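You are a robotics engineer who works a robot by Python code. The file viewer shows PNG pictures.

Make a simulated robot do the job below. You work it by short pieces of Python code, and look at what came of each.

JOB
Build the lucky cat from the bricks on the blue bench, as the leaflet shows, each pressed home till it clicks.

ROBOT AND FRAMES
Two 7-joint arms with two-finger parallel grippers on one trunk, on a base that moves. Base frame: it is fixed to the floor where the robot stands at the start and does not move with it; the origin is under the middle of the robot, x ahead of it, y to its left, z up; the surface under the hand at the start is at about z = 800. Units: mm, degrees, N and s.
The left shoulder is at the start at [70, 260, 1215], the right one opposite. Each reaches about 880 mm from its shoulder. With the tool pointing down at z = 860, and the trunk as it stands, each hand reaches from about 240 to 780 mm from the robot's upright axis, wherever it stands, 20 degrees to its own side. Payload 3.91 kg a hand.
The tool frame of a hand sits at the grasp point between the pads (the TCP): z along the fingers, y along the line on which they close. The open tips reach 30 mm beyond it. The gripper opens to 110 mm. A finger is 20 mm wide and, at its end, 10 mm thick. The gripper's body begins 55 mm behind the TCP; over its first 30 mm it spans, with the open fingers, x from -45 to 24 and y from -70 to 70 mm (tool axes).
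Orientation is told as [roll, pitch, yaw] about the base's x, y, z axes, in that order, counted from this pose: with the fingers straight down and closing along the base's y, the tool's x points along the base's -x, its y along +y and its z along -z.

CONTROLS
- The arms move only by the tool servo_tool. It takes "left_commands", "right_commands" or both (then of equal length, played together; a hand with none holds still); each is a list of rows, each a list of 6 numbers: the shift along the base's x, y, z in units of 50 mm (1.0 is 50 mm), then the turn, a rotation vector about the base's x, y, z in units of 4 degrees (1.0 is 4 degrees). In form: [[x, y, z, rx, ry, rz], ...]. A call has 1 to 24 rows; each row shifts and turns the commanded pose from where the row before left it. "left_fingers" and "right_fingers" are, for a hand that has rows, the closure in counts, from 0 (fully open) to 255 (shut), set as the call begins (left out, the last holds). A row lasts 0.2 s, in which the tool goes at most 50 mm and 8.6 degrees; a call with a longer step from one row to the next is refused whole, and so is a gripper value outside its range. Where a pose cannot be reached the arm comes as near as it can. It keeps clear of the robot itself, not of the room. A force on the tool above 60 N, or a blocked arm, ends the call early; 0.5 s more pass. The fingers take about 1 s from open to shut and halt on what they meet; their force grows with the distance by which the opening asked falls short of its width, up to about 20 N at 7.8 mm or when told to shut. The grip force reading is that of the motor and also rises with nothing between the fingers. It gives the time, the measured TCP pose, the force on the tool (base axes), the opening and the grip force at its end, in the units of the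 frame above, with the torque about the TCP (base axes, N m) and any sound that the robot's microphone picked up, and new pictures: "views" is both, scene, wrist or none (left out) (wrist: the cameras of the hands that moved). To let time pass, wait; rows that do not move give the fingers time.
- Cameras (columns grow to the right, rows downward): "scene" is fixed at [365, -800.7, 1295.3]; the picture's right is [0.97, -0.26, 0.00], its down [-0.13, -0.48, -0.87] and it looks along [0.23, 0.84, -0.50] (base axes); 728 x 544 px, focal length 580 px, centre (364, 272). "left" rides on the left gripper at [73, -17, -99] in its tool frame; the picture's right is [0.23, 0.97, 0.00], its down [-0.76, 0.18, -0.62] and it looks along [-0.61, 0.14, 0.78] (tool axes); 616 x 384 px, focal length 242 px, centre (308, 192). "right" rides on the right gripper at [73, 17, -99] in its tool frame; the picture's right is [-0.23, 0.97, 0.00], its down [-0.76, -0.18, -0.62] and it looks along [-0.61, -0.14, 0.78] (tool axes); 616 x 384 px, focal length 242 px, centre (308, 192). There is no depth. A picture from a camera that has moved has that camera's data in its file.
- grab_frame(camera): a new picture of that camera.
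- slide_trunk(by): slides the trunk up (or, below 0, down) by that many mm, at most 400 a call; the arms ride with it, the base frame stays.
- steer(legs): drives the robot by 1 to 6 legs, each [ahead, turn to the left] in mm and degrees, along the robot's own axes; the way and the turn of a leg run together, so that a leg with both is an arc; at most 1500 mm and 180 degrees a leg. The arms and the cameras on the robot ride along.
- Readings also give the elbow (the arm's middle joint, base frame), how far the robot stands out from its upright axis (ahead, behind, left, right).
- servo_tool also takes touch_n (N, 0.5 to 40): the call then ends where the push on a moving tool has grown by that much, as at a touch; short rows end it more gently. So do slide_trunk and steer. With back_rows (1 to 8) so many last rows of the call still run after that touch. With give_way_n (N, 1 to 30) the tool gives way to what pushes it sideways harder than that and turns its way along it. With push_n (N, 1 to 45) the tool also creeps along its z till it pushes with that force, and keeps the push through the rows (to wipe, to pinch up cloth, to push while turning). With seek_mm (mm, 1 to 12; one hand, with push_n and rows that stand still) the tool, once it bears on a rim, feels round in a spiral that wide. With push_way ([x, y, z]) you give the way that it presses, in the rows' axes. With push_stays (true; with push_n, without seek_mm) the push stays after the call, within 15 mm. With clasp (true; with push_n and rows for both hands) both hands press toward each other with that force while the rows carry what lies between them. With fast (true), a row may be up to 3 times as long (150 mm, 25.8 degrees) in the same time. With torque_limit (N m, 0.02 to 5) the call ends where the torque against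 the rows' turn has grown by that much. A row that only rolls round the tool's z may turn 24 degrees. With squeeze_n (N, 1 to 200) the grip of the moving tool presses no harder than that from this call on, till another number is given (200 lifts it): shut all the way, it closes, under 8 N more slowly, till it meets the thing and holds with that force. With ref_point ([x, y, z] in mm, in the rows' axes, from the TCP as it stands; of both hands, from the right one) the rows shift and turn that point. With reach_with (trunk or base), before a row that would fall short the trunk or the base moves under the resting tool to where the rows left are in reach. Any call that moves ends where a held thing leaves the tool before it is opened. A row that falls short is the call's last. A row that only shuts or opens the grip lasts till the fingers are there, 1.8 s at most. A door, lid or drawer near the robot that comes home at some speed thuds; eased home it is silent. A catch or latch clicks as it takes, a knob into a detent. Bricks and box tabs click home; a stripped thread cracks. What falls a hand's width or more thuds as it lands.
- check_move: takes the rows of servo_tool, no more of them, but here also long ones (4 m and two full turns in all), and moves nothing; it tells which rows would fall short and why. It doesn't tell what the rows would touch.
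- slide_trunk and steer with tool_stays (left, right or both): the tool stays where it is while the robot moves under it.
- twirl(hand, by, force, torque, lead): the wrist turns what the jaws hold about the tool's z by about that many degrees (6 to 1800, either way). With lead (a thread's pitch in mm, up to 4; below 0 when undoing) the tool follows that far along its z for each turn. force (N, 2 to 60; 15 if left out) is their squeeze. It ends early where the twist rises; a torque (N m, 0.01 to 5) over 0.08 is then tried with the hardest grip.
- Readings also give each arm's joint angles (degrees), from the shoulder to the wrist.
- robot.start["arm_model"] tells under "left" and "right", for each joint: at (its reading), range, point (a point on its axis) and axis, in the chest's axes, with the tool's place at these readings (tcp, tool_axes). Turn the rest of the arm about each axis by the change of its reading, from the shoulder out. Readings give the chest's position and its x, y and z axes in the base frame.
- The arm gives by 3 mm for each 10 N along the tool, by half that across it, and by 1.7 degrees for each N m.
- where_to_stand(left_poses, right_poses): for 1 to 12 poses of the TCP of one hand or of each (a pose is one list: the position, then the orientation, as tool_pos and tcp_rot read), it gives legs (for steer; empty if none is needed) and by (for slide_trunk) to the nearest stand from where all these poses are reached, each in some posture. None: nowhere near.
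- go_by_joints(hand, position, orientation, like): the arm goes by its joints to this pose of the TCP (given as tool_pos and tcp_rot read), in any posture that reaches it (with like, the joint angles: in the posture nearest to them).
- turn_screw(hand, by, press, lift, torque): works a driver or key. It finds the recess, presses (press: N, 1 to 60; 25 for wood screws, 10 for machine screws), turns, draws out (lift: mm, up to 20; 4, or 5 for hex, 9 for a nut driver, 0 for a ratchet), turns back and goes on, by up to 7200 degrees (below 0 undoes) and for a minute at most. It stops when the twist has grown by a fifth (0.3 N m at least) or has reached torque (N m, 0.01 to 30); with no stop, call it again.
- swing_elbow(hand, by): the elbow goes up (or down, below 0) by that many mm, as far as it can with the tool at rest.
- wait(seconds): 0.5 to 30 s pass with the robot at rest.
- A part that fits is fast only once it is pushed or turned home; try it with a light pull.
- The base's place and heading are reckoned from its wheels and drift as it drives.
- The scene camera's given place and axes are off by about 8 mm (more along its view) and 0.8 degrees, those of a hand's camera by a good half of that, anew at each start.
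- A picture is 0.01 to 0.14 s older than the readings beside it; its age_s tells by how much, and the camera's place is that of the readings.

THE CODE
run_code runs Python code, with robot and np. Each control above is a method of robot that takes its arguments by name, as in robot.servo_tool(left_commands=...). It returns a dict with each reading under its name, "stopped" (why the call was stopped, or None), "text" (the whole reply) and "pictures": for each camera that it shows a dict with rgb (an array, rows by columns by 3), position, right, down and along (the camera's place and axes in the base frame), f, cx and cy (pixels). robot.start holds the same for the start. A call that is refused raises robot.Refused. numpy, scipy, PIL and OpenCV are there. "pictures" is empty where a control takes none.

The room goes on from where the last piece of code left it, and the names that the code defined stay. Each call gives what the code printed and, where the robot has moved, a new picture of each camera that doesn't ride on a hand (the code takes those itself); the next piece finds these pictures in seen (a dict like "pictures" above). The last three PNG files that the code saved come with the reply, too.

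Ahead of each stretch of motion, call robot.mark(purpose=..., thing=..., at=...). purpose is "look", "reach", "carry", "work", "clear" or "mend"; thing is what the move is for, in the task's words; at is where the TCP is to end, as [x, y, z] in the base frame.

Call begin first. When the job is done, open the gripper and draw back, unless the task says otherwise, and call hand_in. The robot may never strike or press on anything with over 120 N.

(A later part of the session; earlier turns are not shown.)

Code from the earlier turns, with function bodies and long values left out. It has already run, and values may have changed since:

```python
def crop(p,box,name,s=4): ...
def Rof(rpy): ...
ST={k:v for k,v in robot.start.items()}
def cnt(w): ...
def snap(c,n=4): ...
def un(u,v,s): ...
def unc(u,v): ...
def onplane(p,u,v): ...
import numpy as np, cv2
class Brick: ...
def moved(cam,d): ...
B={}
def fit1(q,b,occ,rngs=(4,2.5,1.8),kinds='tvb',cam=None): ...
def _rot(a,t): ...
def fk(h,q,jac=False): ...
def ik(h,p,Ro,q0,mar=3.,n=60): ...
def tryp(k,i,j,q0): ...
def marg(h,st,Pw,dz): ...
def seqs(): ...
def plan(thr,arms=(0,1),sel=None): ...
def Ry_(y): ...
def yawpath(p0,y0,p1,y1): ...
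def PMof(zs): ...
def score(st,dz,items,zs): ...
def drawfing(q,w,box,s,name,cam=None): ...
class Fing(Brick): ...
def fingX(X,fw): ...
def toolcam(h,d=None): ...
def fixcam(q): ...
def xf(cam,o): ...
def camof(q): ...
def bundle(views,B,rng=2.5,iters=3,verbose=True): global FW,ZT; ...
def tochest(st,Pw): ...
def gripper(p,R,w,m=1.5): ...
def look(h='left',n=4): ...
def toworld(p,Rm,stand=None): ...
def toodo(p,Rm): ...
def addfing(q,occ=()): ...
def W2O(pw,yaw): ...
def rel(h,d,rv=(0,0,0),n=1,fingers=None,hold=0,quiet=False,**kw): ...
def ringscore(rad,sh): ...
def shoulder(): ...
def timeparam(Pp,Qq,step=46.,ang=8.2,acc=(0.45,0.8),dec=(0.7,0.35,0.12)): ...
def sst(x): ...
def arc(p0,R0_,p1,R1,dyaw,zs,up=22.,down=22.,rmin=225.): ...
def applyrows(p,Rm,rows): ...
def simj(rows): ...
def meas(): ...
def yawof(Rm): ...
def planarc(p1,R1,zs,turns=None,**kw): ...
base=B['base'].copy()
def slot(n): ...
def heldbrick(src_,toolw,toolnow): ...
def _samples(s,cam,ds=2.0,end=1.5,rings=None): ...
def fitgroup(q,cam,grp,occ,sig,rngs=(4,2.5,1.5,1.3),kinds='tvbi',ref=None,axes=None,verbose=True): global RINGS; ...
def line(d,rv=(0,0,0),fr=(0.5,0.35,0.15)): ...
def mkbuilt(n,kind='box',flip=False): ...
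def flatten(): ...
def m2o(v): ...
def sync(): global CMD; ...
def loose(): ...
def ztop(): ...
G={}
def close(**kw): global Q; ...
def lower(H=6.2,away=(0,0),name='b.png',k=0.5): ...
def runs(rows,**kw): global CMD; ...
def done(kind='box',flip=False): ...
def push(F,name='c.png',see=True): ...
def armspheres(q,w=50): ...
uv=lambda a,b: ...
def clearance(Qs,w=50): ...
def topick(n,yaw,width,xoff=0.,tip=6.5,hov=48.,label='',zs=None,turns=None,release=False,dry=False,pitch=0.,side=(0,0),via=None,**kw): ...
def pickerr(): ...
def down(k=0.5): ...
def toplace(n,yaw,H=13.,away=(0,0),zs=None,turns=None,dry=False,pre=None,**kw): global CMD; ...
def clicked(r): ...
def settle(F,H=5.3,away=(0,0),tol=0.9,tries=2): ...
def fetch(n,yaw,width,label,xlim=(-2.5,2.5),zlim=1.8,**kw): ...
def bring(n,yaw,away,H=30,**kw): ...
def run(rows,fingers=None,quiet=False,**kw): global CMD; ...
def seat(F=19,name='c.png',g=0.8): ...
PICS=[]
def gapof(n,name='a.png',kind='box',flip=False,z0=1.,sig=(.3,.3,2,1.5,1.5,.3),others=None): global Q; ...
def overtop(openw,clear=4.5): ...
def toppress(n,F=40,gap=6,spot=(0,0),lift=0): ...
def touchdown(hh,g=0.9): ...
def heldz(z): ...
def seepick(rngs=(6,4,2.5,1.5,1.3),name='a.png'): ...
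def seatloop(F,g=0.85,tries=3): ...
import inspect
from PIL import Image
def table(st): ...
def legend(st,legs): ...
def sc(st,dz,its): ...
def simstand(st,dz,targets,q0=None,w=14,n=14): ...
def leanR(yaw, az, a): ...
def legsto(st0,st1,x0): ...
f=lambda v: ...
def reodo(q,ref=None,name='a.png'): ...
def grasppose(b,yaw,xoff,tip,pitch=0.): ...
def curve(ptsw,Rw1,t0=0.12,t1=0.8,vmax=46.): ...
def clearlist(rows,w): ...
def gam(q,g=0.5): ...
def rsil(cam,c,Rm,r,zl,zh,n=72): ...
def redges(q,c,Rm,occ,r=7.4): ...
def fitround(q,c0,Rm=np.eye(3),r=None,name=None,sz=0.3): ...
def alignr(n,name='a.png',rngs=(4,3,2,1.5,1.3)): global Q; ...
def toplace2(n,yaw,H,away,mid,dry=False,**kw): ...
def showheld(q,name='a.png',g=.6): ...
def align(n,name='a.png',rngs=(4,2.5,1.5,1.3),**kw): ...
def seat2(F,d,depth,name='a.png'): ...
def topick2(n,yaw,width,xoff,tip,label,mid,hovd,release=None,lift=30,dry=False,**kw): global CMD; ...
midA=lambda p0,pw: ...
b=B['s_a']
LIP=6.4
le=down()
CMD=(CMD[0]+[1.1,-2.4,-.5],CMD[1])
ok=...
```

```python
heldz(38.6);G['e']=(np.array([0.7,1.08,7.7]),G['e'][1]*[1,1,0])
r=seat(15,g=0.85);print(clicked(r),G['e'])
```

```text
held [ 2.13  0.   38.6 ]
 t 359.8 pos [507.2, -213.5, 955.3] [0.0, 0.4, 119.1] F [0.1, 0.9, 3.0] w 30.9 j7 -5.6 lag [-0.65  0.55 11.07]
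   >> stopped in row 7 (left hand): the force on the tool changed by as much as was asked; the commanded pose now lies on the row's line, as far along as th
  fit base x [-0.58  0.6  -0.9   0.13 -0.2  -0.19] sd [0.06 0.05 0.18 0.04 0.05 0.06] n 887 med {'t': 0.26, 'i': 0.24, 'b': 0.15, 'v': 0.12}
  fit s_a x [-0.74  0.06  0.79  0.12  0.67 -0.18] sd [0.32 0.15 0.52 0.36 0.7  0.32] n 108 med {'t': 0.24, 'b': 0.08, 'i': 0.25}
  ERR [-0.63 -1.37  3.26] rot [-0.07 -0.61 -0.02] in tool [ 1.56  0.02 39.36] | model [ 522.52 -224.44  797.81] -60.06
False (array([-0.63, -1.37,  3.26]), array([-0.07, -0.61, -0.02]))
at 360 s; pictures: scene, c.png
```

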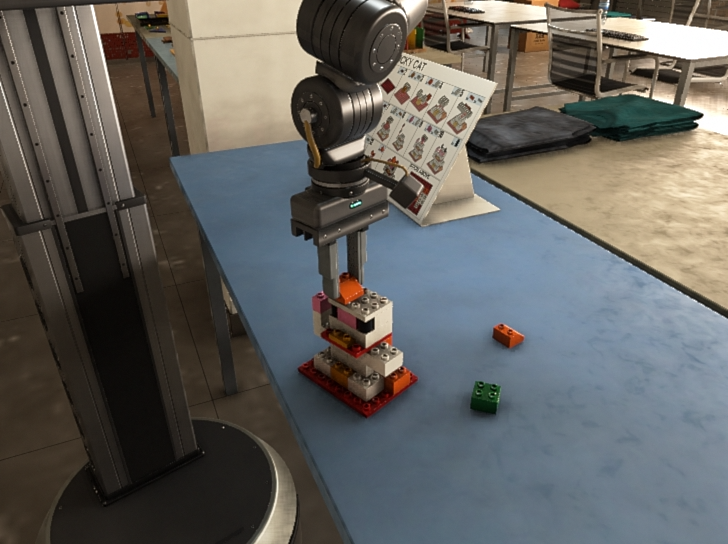

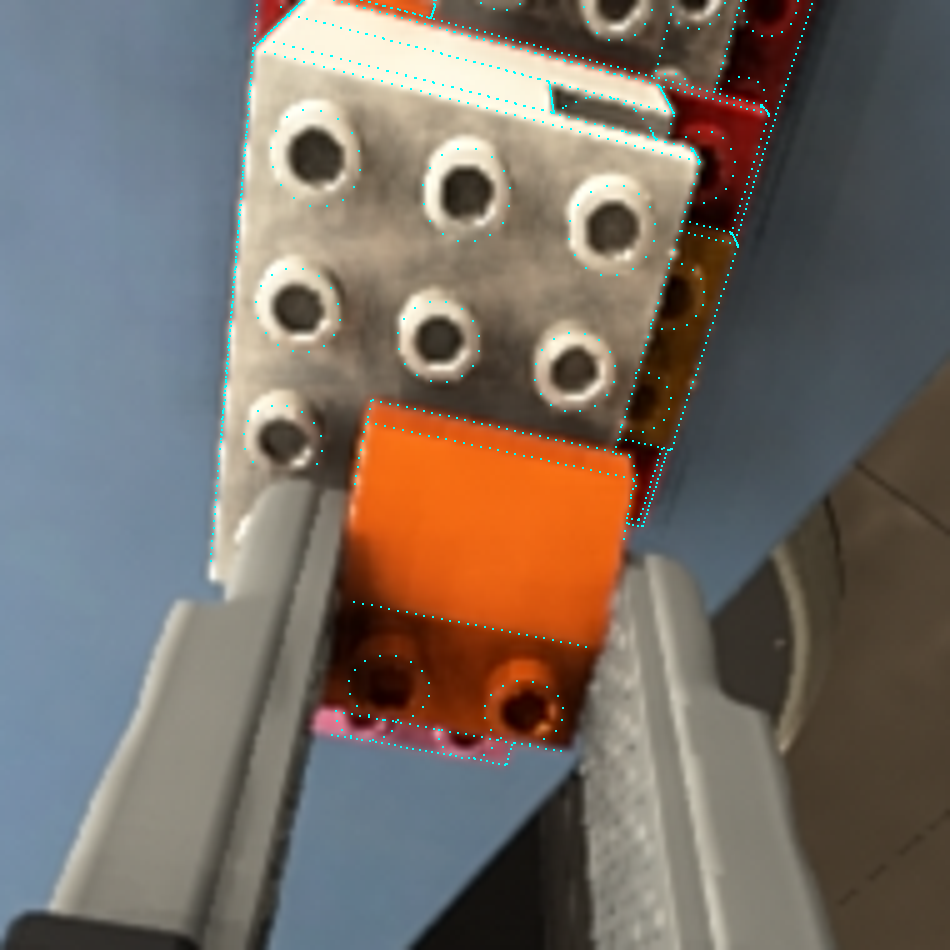

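```python
heldz(38.7)
r=seat2(15,[0.2,1.0,1.2],5.0,name='c.png');print(clicked(r),G['e'])
```

```text
held [ 2.07  0.   38.7 ]
 t 362.5 pos [507.8, -213.5, 953.7] [0.1, 0.4, 119.1] F [-0.5, -0.9, 2.7] w 30.8 j7 -6.4 lag [-1.02  0.23 10.7 ]
   >> heard: click
   >> stopped in row 11 (left hand): the force on the tool changed by as much as was asked; the commanded pose now lies on the row's line, as far along as t
  fit base x [-1.06 -0.8  -0.29 -0.05 -0.18 -0.11] sd [0.06 0.05 0.17 0.05 0.05 0.06] n 916 med {'t': 0.38, 'i': 0.25, 'b': 0.15, 'v': 0.12}
  fit s_a x [-0.97  0.18  1.12  0.08  0.54 -0.14] sd [0.3  0.15 0.5  0.36 0.85 0.32] n 86 med {'t': 0.2, 'i': 0.16}
  ERR [-0.56 -0.32 -1.  ] rot [-0.21 -0.51  0.04] in tool [ 1.23  0.15 39.8 ] | model [ 521.36 -224.29  798.42] -60.17
True (array([-0.56, -0.32, -1.  ]), array([-0.21, -0.51,  0.04]))
at 362 s; pictures: scene, c.png
```

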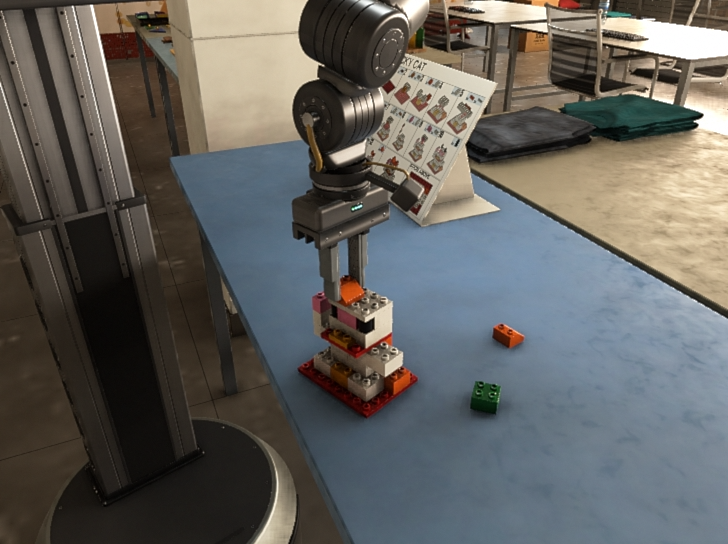

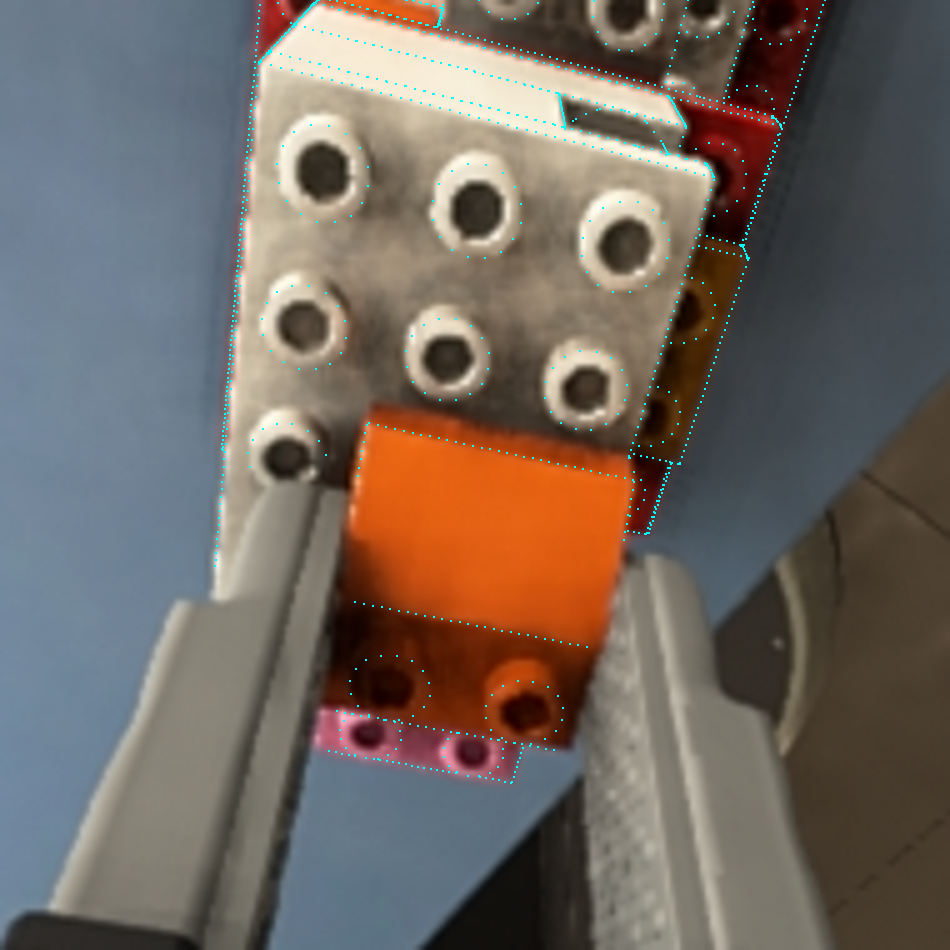

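```python
done('slope')
midB=lambda p0,pw:[p0+[8,2,9],p0+[60,6,12],p0+[130,6,-2],pw+[-30,0,66]]
ok=topick2('s_b',20,48,-2.0,7.5,'orange slope brick',midB,[0,0,44],release=40,lift=28,t0=.0,t1=.95)
print(ok,pickerr(),G['eyaw'],ST['left_joint angles'])
```

```text
18 clear 328.2 [  78.   32. -135.   67.  -38.    8. -139.] every row is in reach
 t 367.0 pos [743.8, -215.7, 878.1] [-0.1, 0.5, 19.4] F [0.4, 0.4, -0.6] w 48.0 j7 -143.6 lag [-0.34  1.66 -1.78]
  fit s_b x [ 1.86  1.4  -0.12 -0.   -0.07  1.39] sd [0.25 0.11 0.51 0.15 0.14 0.45] n 169 med {'t': 0.17, 'b': 0.2, 'i': 0.15, 'v': 0.51}
  brick in tool [-4.15  0.7  78.6 ] yaw err -1.36 world [ 751.21 -207.35  798.53] 21.5
True [  1.48   1.19 -41.12] -1.3597046309712937 [74.9, 33.4, -127.1, 65.9, -43.0, 5.2, -143.6]
at 367 s; pictures: scene, a.png
```

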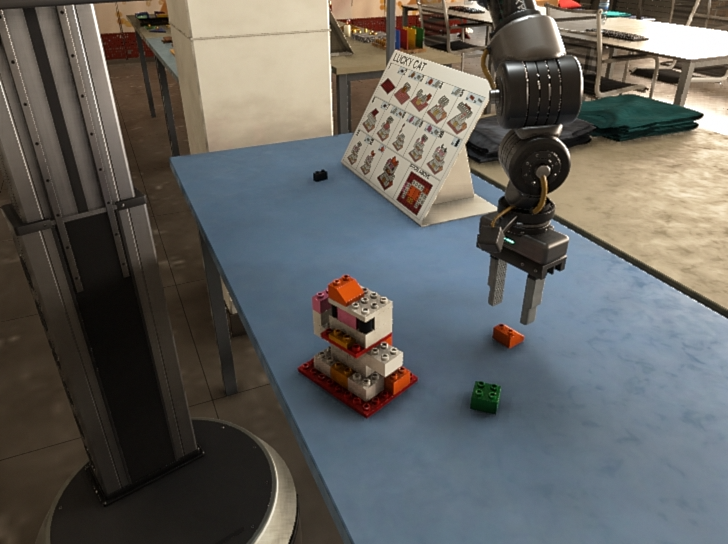

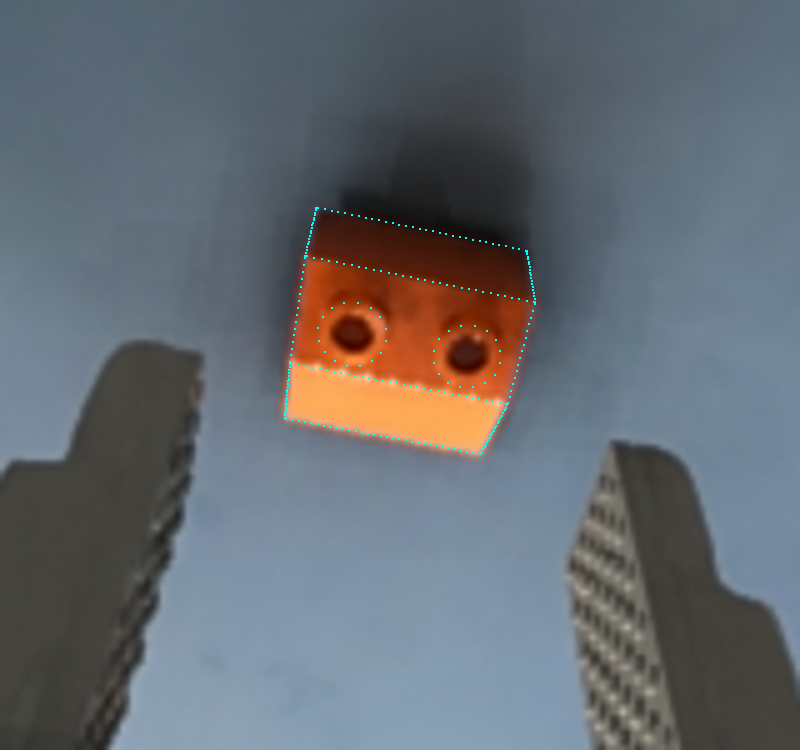

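```python
le=down()
if abs(le[0])<2.5 and abs(le[1])<4 and -1.2<le[2]<2.2:
    close();zin=float(G['in'][2])
    ok=toplace2('s2',base.yaw+180,14,(2.5,0),lambda p0,p1:[p0+[-2,0,22],p0+[-45,-8,95],p1+[95,-5,20],p1+[14,-3,12]],t0=.06,t1=.9)
    if ok: G['e']=align('s2',rngs=(6,4,2.5,1.5,1.3))
    print(G['e'],zin)
else: print('not yet')
```

```text
t 368.1 pos [745.1, -215.1, 837.1] [0.0, 0.5, 20.5] F [0.4, 1.0, 0.6] w 48.0 j7 -144.9 lag [-0.53  0.39 -1.4 ]
  fit s_b x [-1.02  0.25 -0.1   0.03 -0.09 -0.47] sd [0.26 0.1  0.4  0.15 0.14 0.43] n 167 med {'t': 0.21, 'b': 0.19, 'i': 0.14, 'v': 0.47}
  brick in tool [-1.66  0.23 38.05] yaw err 0.08 world [ 750.16 -207.49  798.55] 21.0
  left over [0.34 0.23 0.55]
 t 369.1 pos [745.9, -215.6, 838.0] [0.0, 0.5, 20.5] F [0.9, -0.3, 0.4] w 30.7 j7 -144.9 lag [ 0.35 -0.16 -0.29]
  fit s_b x [ 0.36  0.07  0.11 -0.01 -0.67  0.  ] sd [0.26 0.13 0.41 0.28 0.3  0.34] n 126 med {'t': 0.3, 'b': 0.16, 'i': 0.11, 'v': 0.34}
  held [-1.45  0.07 38.13]
17 clear [318. 319. 320. 321. 324.] [  73.   24. -101.   92.  -73.  -16.  -16.] every row is in reach
 t 372.9 pos [526.5, -246.9, 963.3] [-0.1, 0.4, 119.0] F [1.3, 0.7, -0.2] w 30.7 j7 -14.0 lag [-0.66 -0.3  -2.69]
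  fit base x [ 0.96 -0.24 -0.58  0.01 -0.28  0.02] sd [0.11 0.06 0.2  0.05 0.06 0.08] n 1147 med {'t': 0.32, 'b': 0.29, 'i': 0.25, 'v': 0.15}
  fit s_b x [ 0.1  -0.15  0.01 -0.    0.48  0.  ] sd [0.25 0.11 0.42 0.27 0.38 0.32] n 126 med {'t': 0.2, 'b': 0.24, 'i': 0.37, 'v': 0.07}
  ERR [ 3.11  0.65 11.36] rot [-0.    0.45 -0.28] in tool [-1.24 -0.08 38.16] | model [ 521.92 -225.73  797.99] -60.15
(array([ 3.11,  0.65, 11.36]), array([-0.  ,  0.45, -0.28])) 38.049034220245325
at 373 s; pictures: scene, b.png, a.png
```

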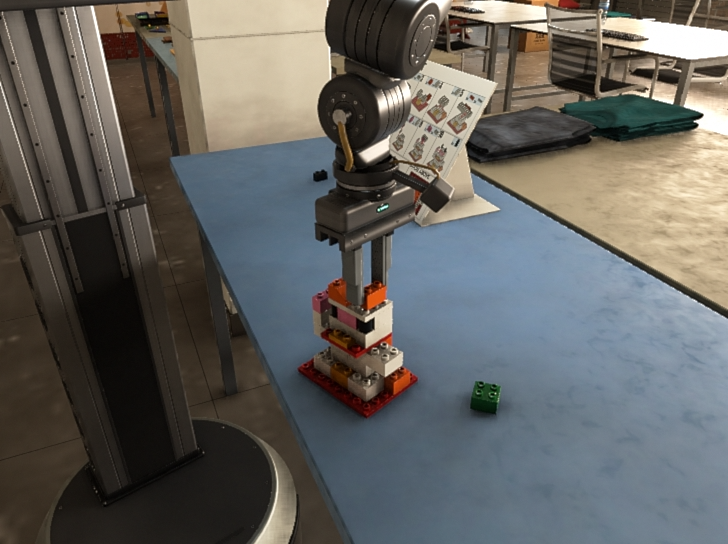

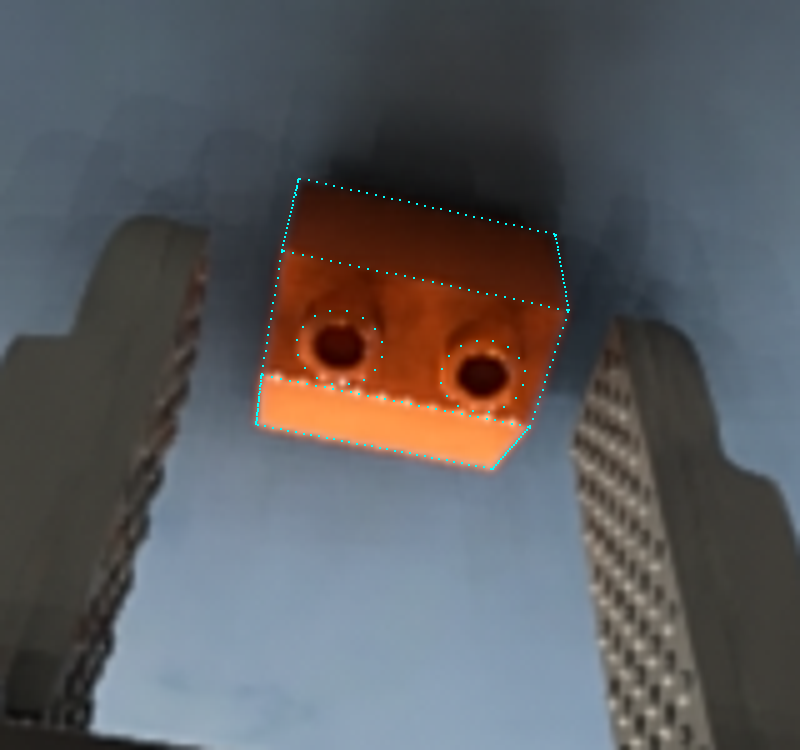

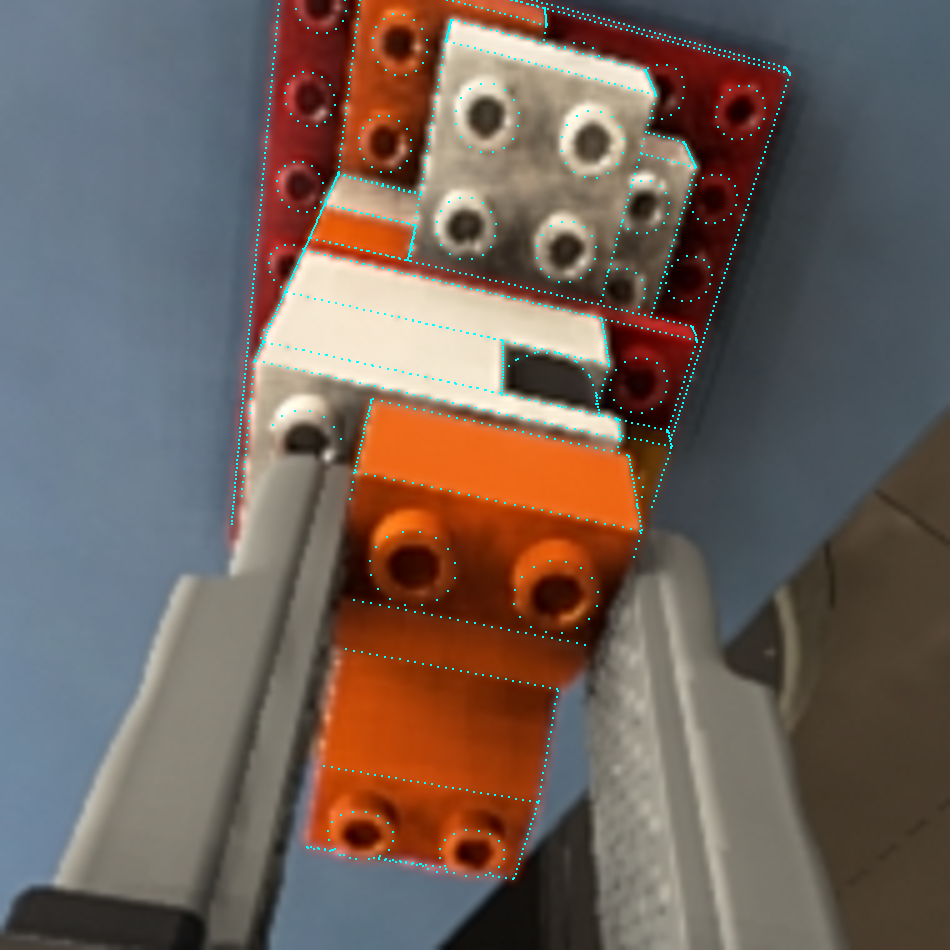

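```python
G['e']=(G['e'][0]+[0,0,1.0],G['e'][1])
lower(H=6.2,away=(0.9,0));print(G['e'])
```

```text
t 373.8 pos [525.1, -244.5, 958.0] [-0.1, 0.3, 119.4] F [-0.2, -0.3, 0.4] w 30.7 j7 -13.8 lag [-0.67  0.9  -1.42]
  fit base x [-1.75  0.49 -0.37  0.01 -0.23  0.08] sd [0.1  0.06 0.18 0.05 0.06 0.08] n 1129 med {'t': 0.32, 'b': 0.29, 'i': 0.24, 'v': 0.16}
  fit s_b x [ 0.04 -0.14  0.04  0.    0.37  0.  ] sd [0.24 0.11 0.42 0.27 0.34 0.32] n 127 med {'t': 0.17, 'b': 0.1, 'i': 0.38, 'v': 0.07}
  ERR [1.12 0.68 6.06] rot [0.01 0.64 0.15] in tool [-1.33 -0.07 38.19] | model [ 521.71 -224.37  798.22] -60.07
(array([1.12, 0.68, 6.06]), array([0.01, 0.64, 0.15]))
at 374 s; pictures: scene, b.png
```

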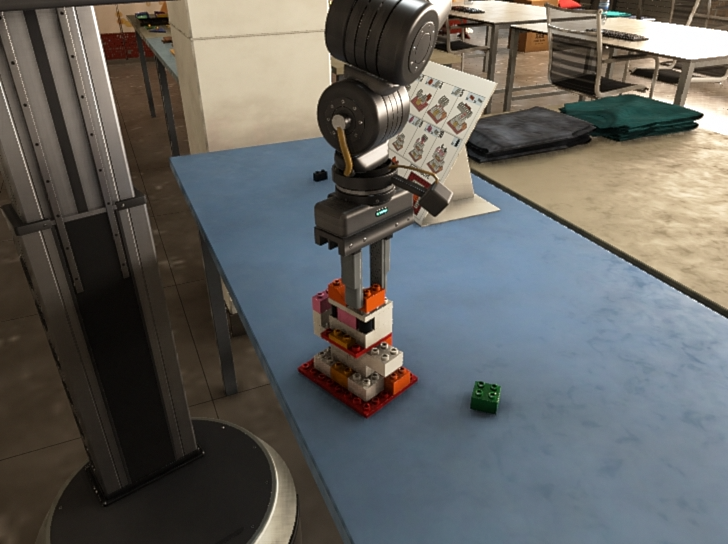

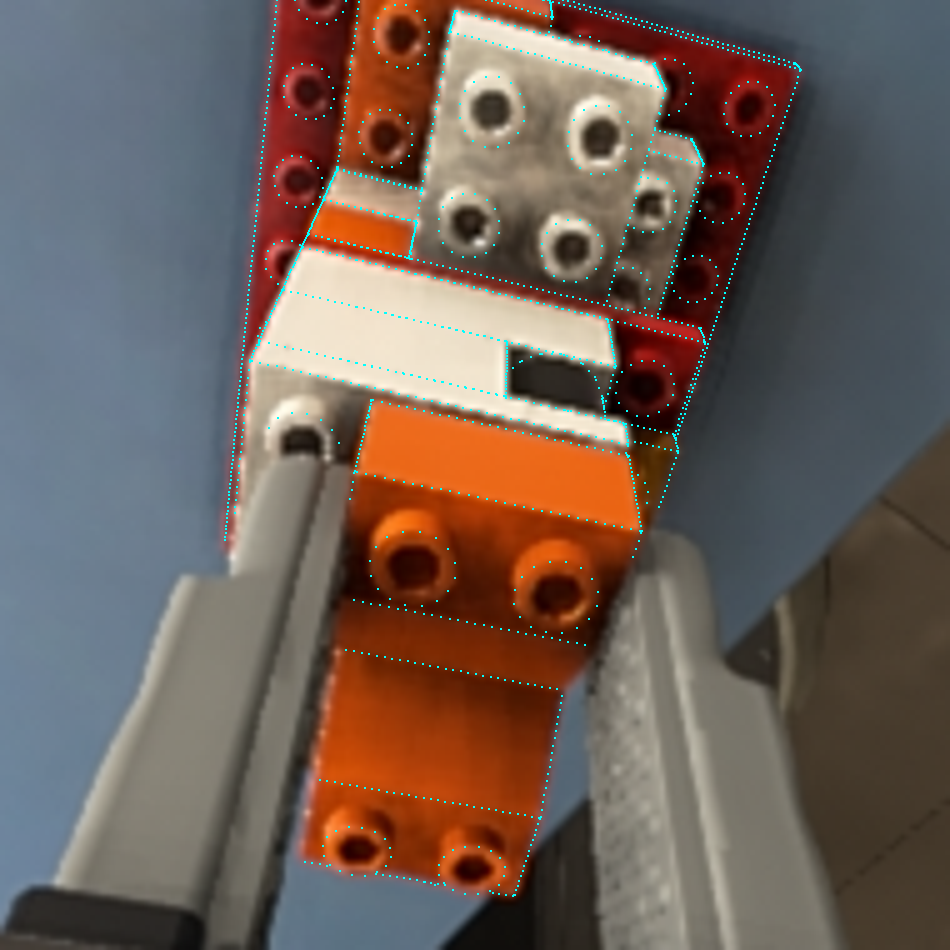

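```python
r=seat2(15,[-0.9,-0.1,-0.8],5.3,name='c.png');print(clicked(r),G['e'])
```

```text
t 375.9 pos [527.1, -243.9, 955.4] [-0.1, 0.3, 119.4] F [0.1, 0.1, -1.0] w 30.7 j7 -14.1 lag [ 1.96  0.63 11.99]
   >> stopped in row 8 (left hand): the force on the tool changed by as much as was asked; the commanded pose now lies on the row's line, as far along as th
  fit base x [ 0.7   1.62  1.74 -0.05 -0.23  0.44] sd [0.09 0.06 0.17 0.05 0.06 0.07] n 1124 med {'t': 0.3, 'b': 0.27, 'i': 0.26, 'v': 0.18}
  fit s_b x [ 0.08 -0.11 -0.21  0.03 -0.72 -0.02] sd [0.31 0.12 0.52 0.33 0.41 0.33] n 128 med {'t': 0.19, 'b': 0.92, 'i': 0.38, 'v': 0.08}
  ERR [-0.03 -0.15  1.93] rot [ 0.15  1.65 -0.24] in tool [-1.54 -0.04 37.91] | model [ 523.51 -224.68  800.33] -59.63
False (array([-0.03, -0.15,  1.93]), array([ 0.15,  1.65, -0.24]))
at 376 s; pictures: scene, c.png
```

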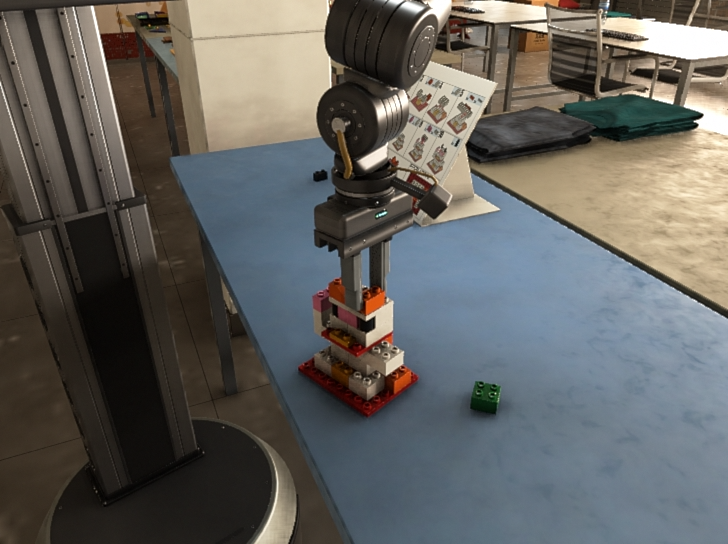

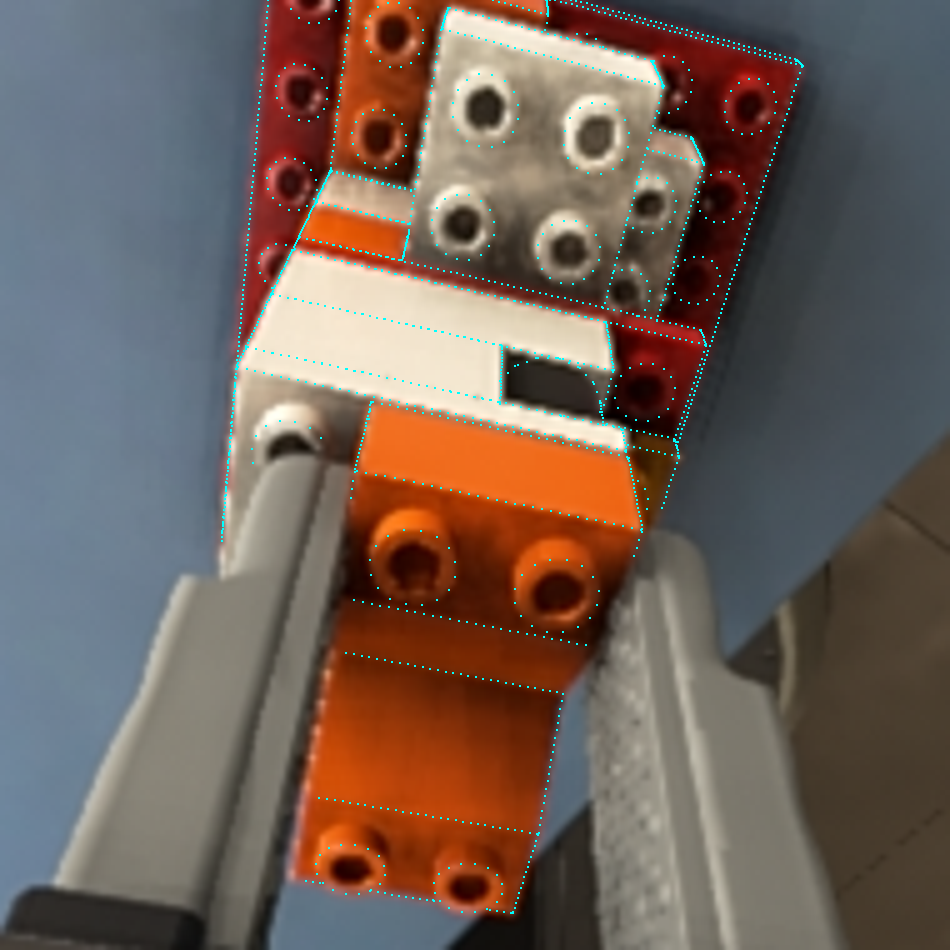

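```python
r=push(19);print(clicked(r),G['e'])
s=snap('scene',8);crop(s,(300,260,420,380),'a.png',7)
```

```text
t 378.6 pos [525.9, -245.0, 951.0] [-0.2, 0.9, 119.3] F [1.1, -1.2, -0.3] w 30.7 j7 -14.4 lag [ 0.76 -0.47  9.1 ]
   >> heard: click
   >> stopped in row 9 (left hand): the force on the tool changed by as much as was asked; the commanded pose now lies on the row's line, as far along as th
  fit base x [-0.31 -1.55 -0.88 -0.02 -0.26 -0.1 ] sd [0.1  0.06 0.17 0.05 0.06 0.07] n 1138 med {'t': 0.34, 'b': 0.28, 'i': 0.26, 'v': 0.18}
  fit s_b x [-0.19 -0.08 -0.16  0.    0.16 -0.03] sd [0.32 0.13 0.55 0.34 0.39 0.32] n 124 med {'t': 0.17, 'b': 0.21, 'i': 0.41, 'v': 0.15}
  ERR [-0.28 -0.14 -0.35] rot [ 0.04  0.34 -0.2 ] in tool [-1.6  -0.   37.97] | model [ 522.26 -225.66  797.7 ] -59.74
True (array([-0.28, -0.14, -0.35]), array([ 0.04,  0.34, -0.2 ]))
at 379 s; pictures: scene, c.png, a.png
```

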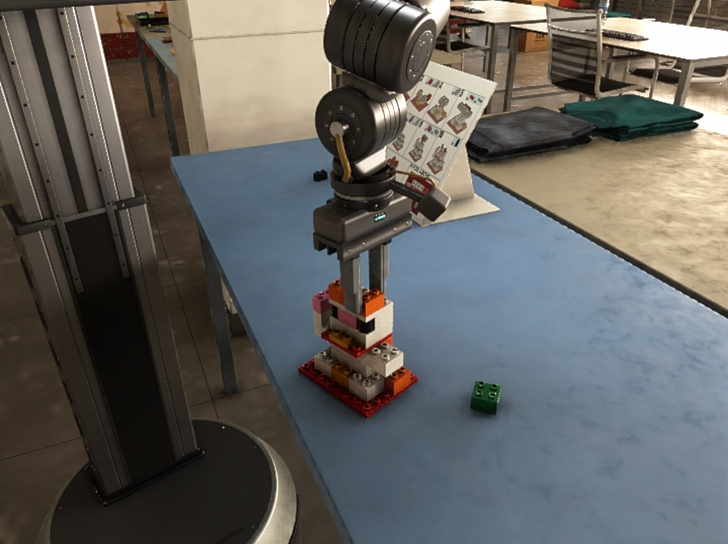

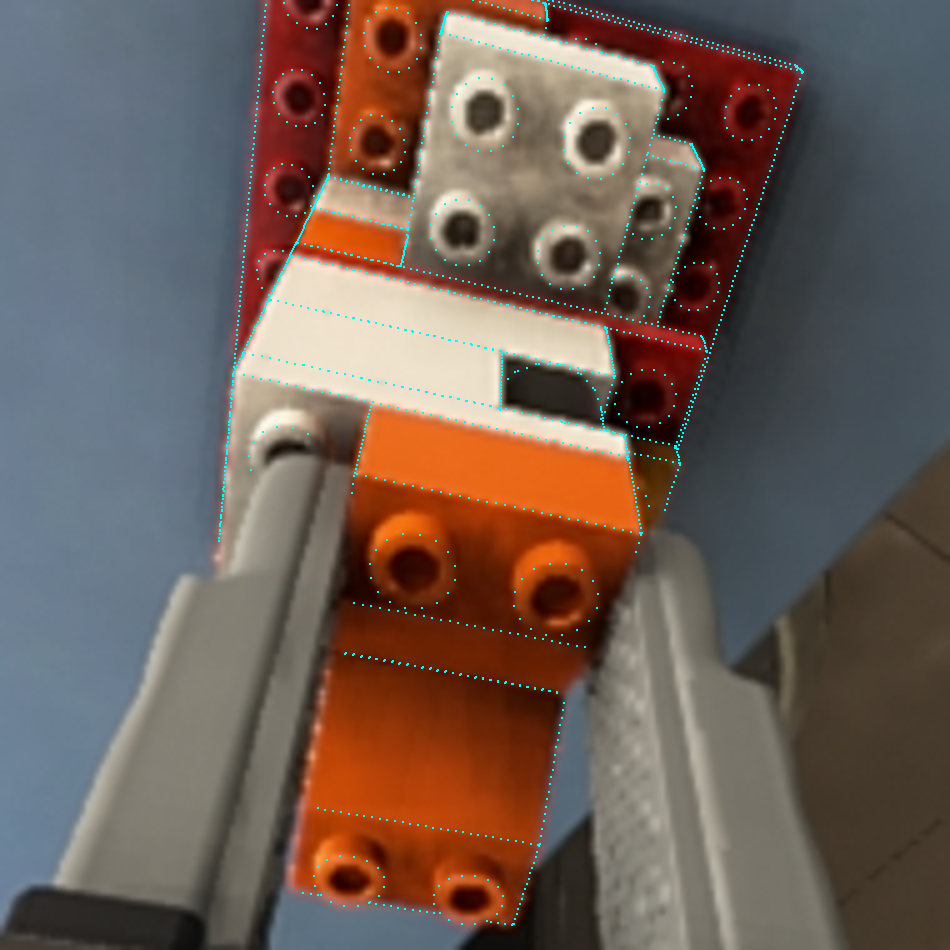

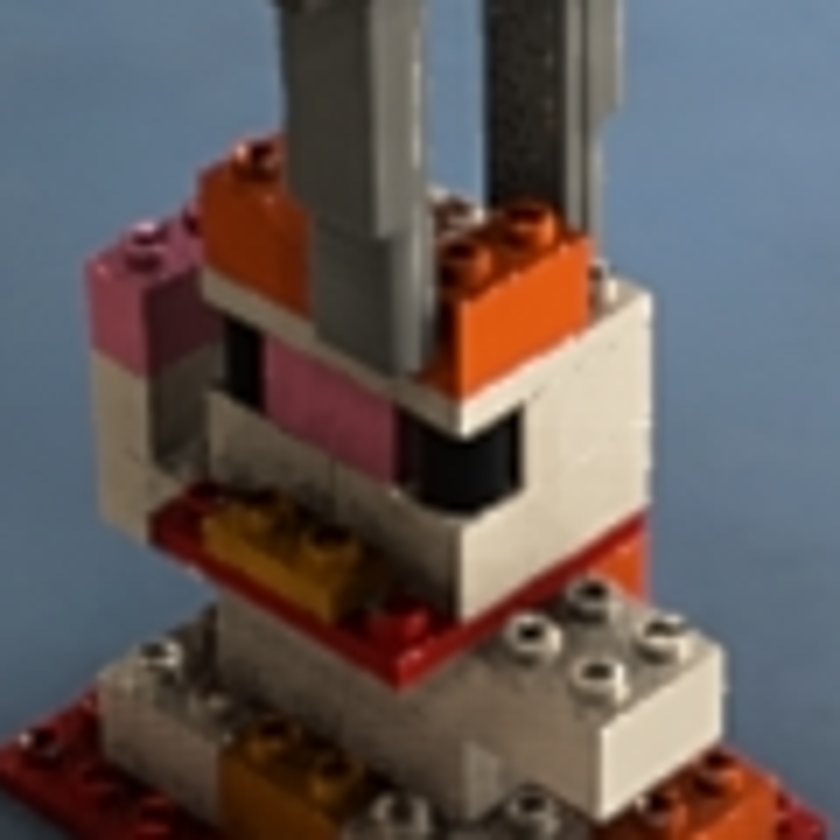

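```python
done('slope',True)
keep=CMD;CMD=(keep[0]+[0,0,32],keep[1]);p0=toworld(*CMD)[0];pend=np.array([500.,-90.,1040.])
rows=line([0,0,32],fr=(.35,.65))+curve([p0+[0,6,22],p0+[-8,60,48],pend],Rof([0,0,110]),t0=.1,t1=.9);CMD=keep
txt=robot.check_move(left_commands=rows)['text'];print(txt)
if 'every row' in txt:
    robot.mark(purpose='clear',thing='lucky cat',at=[float(x) for x in toodo(pend,np.eye(3))[0]])
    run([[0]*6],fingers=cnt(42),quiet=True);r=run(rows,fingers=0);print(r.get('heard'))
s=snap('scene',10);crop(s,(285,260,435,425),'a.png',6)
q=look(n=6);q['occ']=gripper(*toworld(*q['tool']),q['w']);Image.fromarray(gam(q,.8)['rgb']).resize((1232,768),Image.LANCZOS).save('b.png')
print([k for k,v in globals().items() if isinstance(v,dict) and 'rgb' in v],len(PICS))
import os;print([f for f in os.listdir('.') if f.endswith('png')])
```

```text
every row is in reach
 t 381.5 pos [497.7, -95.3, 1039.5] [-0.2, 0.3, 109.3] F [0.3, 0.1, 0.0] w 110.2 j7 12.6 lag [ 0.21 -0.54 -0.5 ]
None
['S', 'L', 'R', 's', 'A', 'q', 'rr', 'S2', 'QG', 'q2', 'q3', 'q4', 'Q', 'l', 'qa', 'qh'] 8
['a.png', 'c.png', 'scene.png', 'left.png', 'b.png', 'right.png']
at 382 s; pictures: scene, a.png, b.png
```

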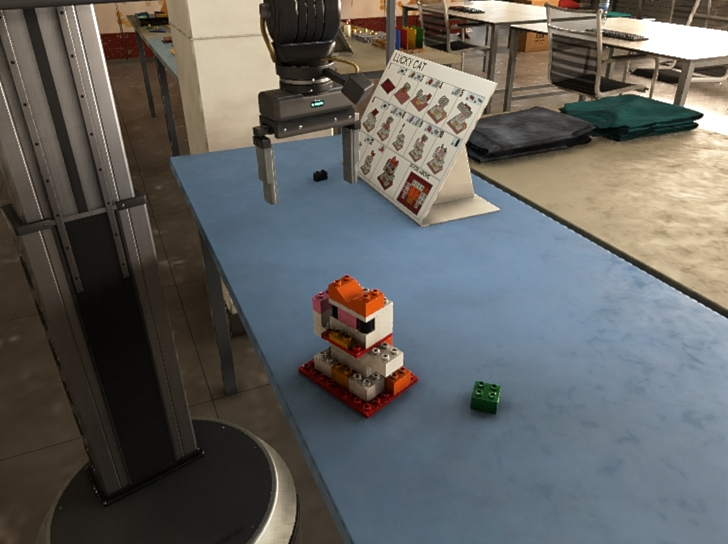

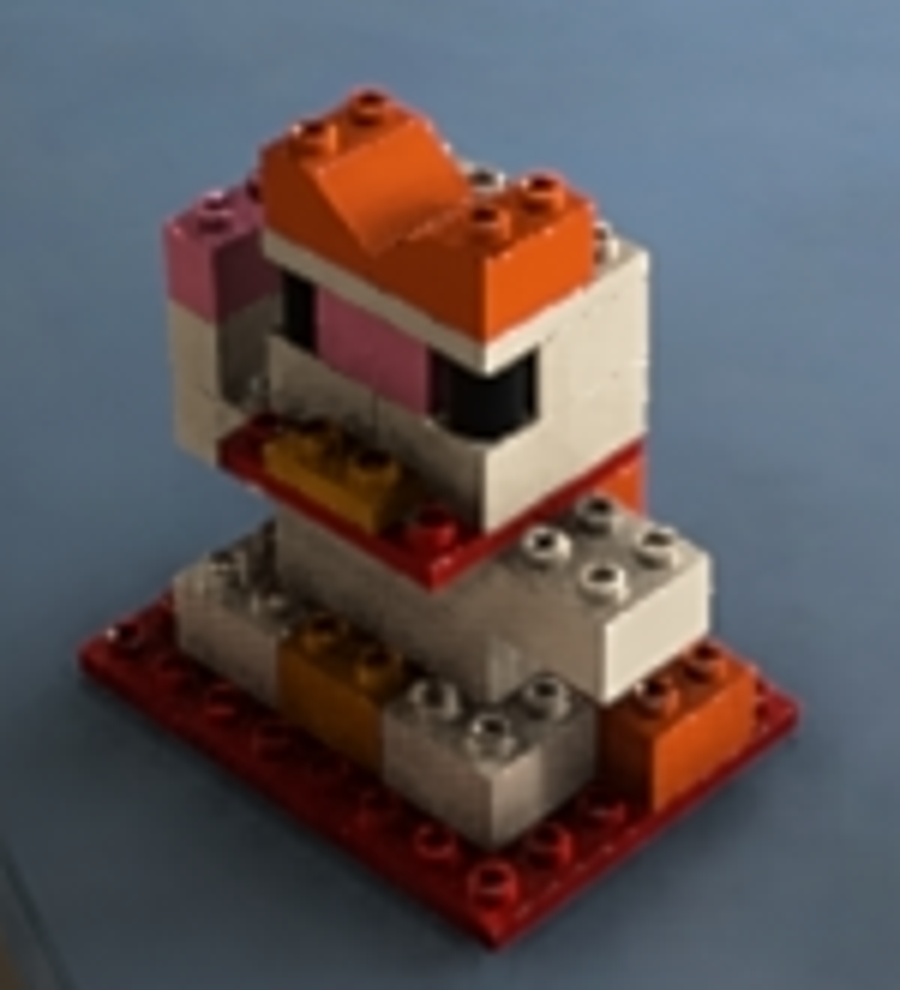

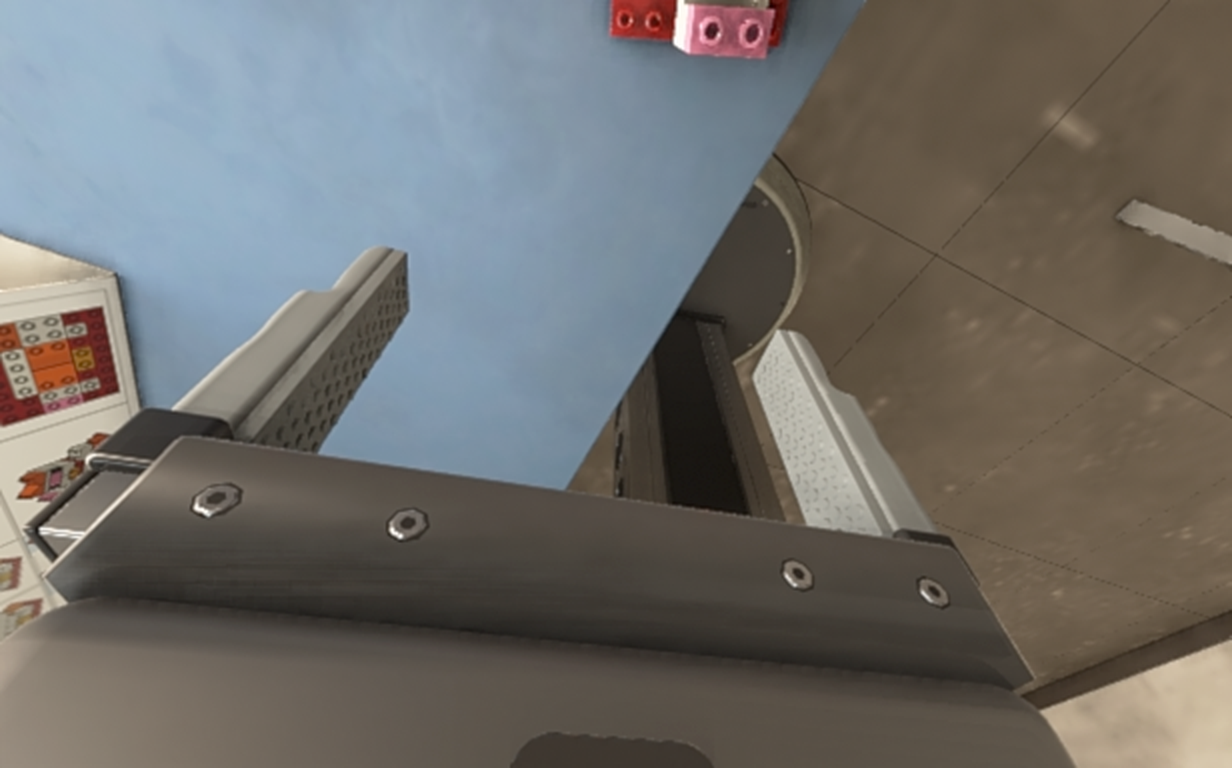

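```python
s0=robot.start['pictures']['scene']['rgb'];s1_=snap('scene',6)['rgb']
im=Image.new('RGB',(1456,544));im.paste(Image.fromarray(s0),(0,0));im.paste(Image.fromarray(s1_),(728,0));im.save('a.png')
for k in ('A','QG','q4','L','R','S2'):
    v=globals()[k];print(k,v['rgb'].shape,np.round(v['position']),np.round(v['along'],2))
print([(np.round(p['position']),np.round(p['along'],2)) for p in PICS])
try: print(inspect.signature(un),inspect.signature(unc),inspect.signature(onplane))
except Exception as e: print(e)
crop(q,(0,130,90,270),'b.png',7)
```

```text
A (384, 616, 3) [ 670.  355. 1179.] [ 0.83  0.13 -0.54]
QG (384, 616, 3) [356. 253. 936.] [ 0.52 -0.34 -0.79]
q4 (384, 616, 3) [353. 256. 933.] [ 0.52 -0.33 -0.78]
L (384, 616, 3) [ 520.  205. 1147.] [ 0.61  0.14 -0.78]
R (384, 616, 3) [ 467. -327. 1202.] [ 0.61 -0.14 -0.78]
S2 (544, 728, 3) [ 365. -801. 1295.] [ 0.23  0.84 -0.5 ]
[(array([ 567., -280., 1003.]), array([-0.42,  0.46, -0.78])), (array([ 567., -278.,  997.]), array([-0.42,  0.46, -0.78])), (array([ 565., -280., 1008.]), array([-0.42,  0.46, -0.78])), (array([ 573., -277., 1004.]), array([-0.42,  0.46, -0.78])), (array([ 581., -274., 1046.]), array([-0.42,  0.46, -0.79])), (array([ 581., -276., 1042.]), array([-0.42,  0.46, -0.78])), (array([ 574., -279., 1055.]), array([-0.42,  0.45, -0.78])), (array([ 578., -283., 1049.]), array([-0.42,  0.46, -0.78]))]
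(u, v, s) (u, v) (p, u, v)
at 382 s; pictures: a.png, b.png
```

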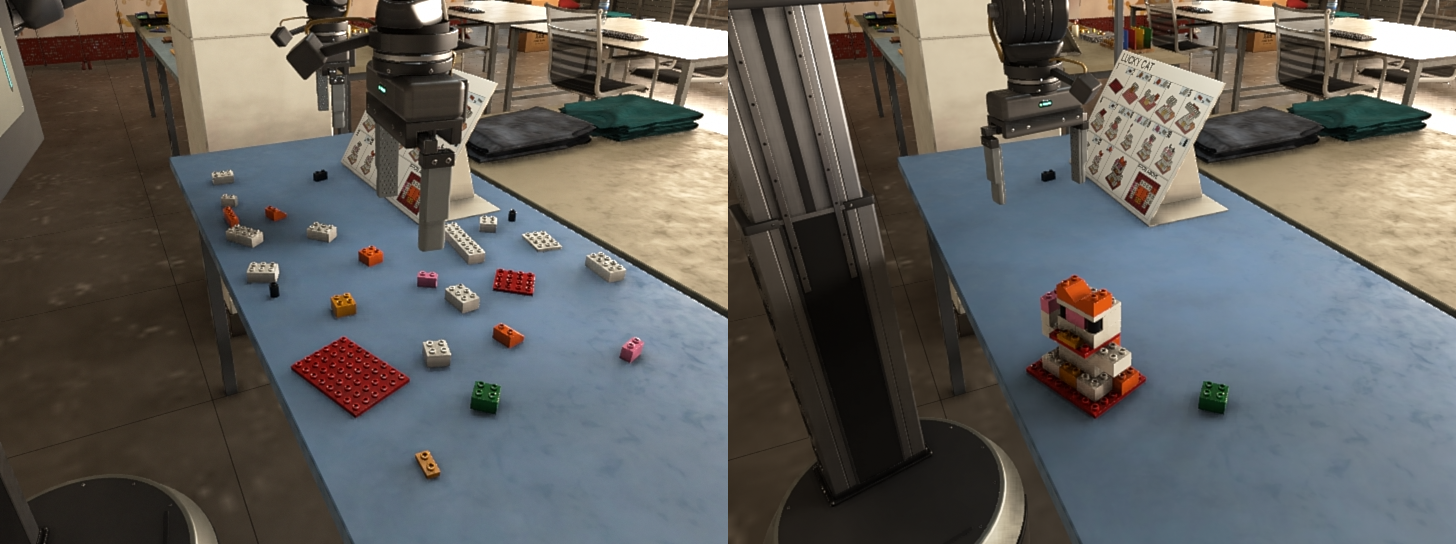

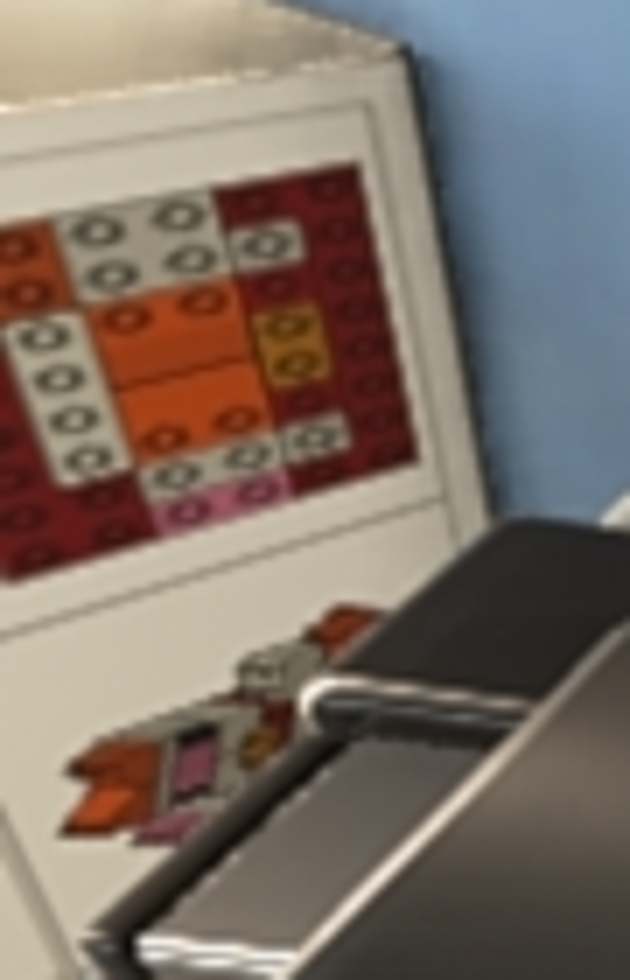

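Request:
hand_in()

```text
Handed in.
```

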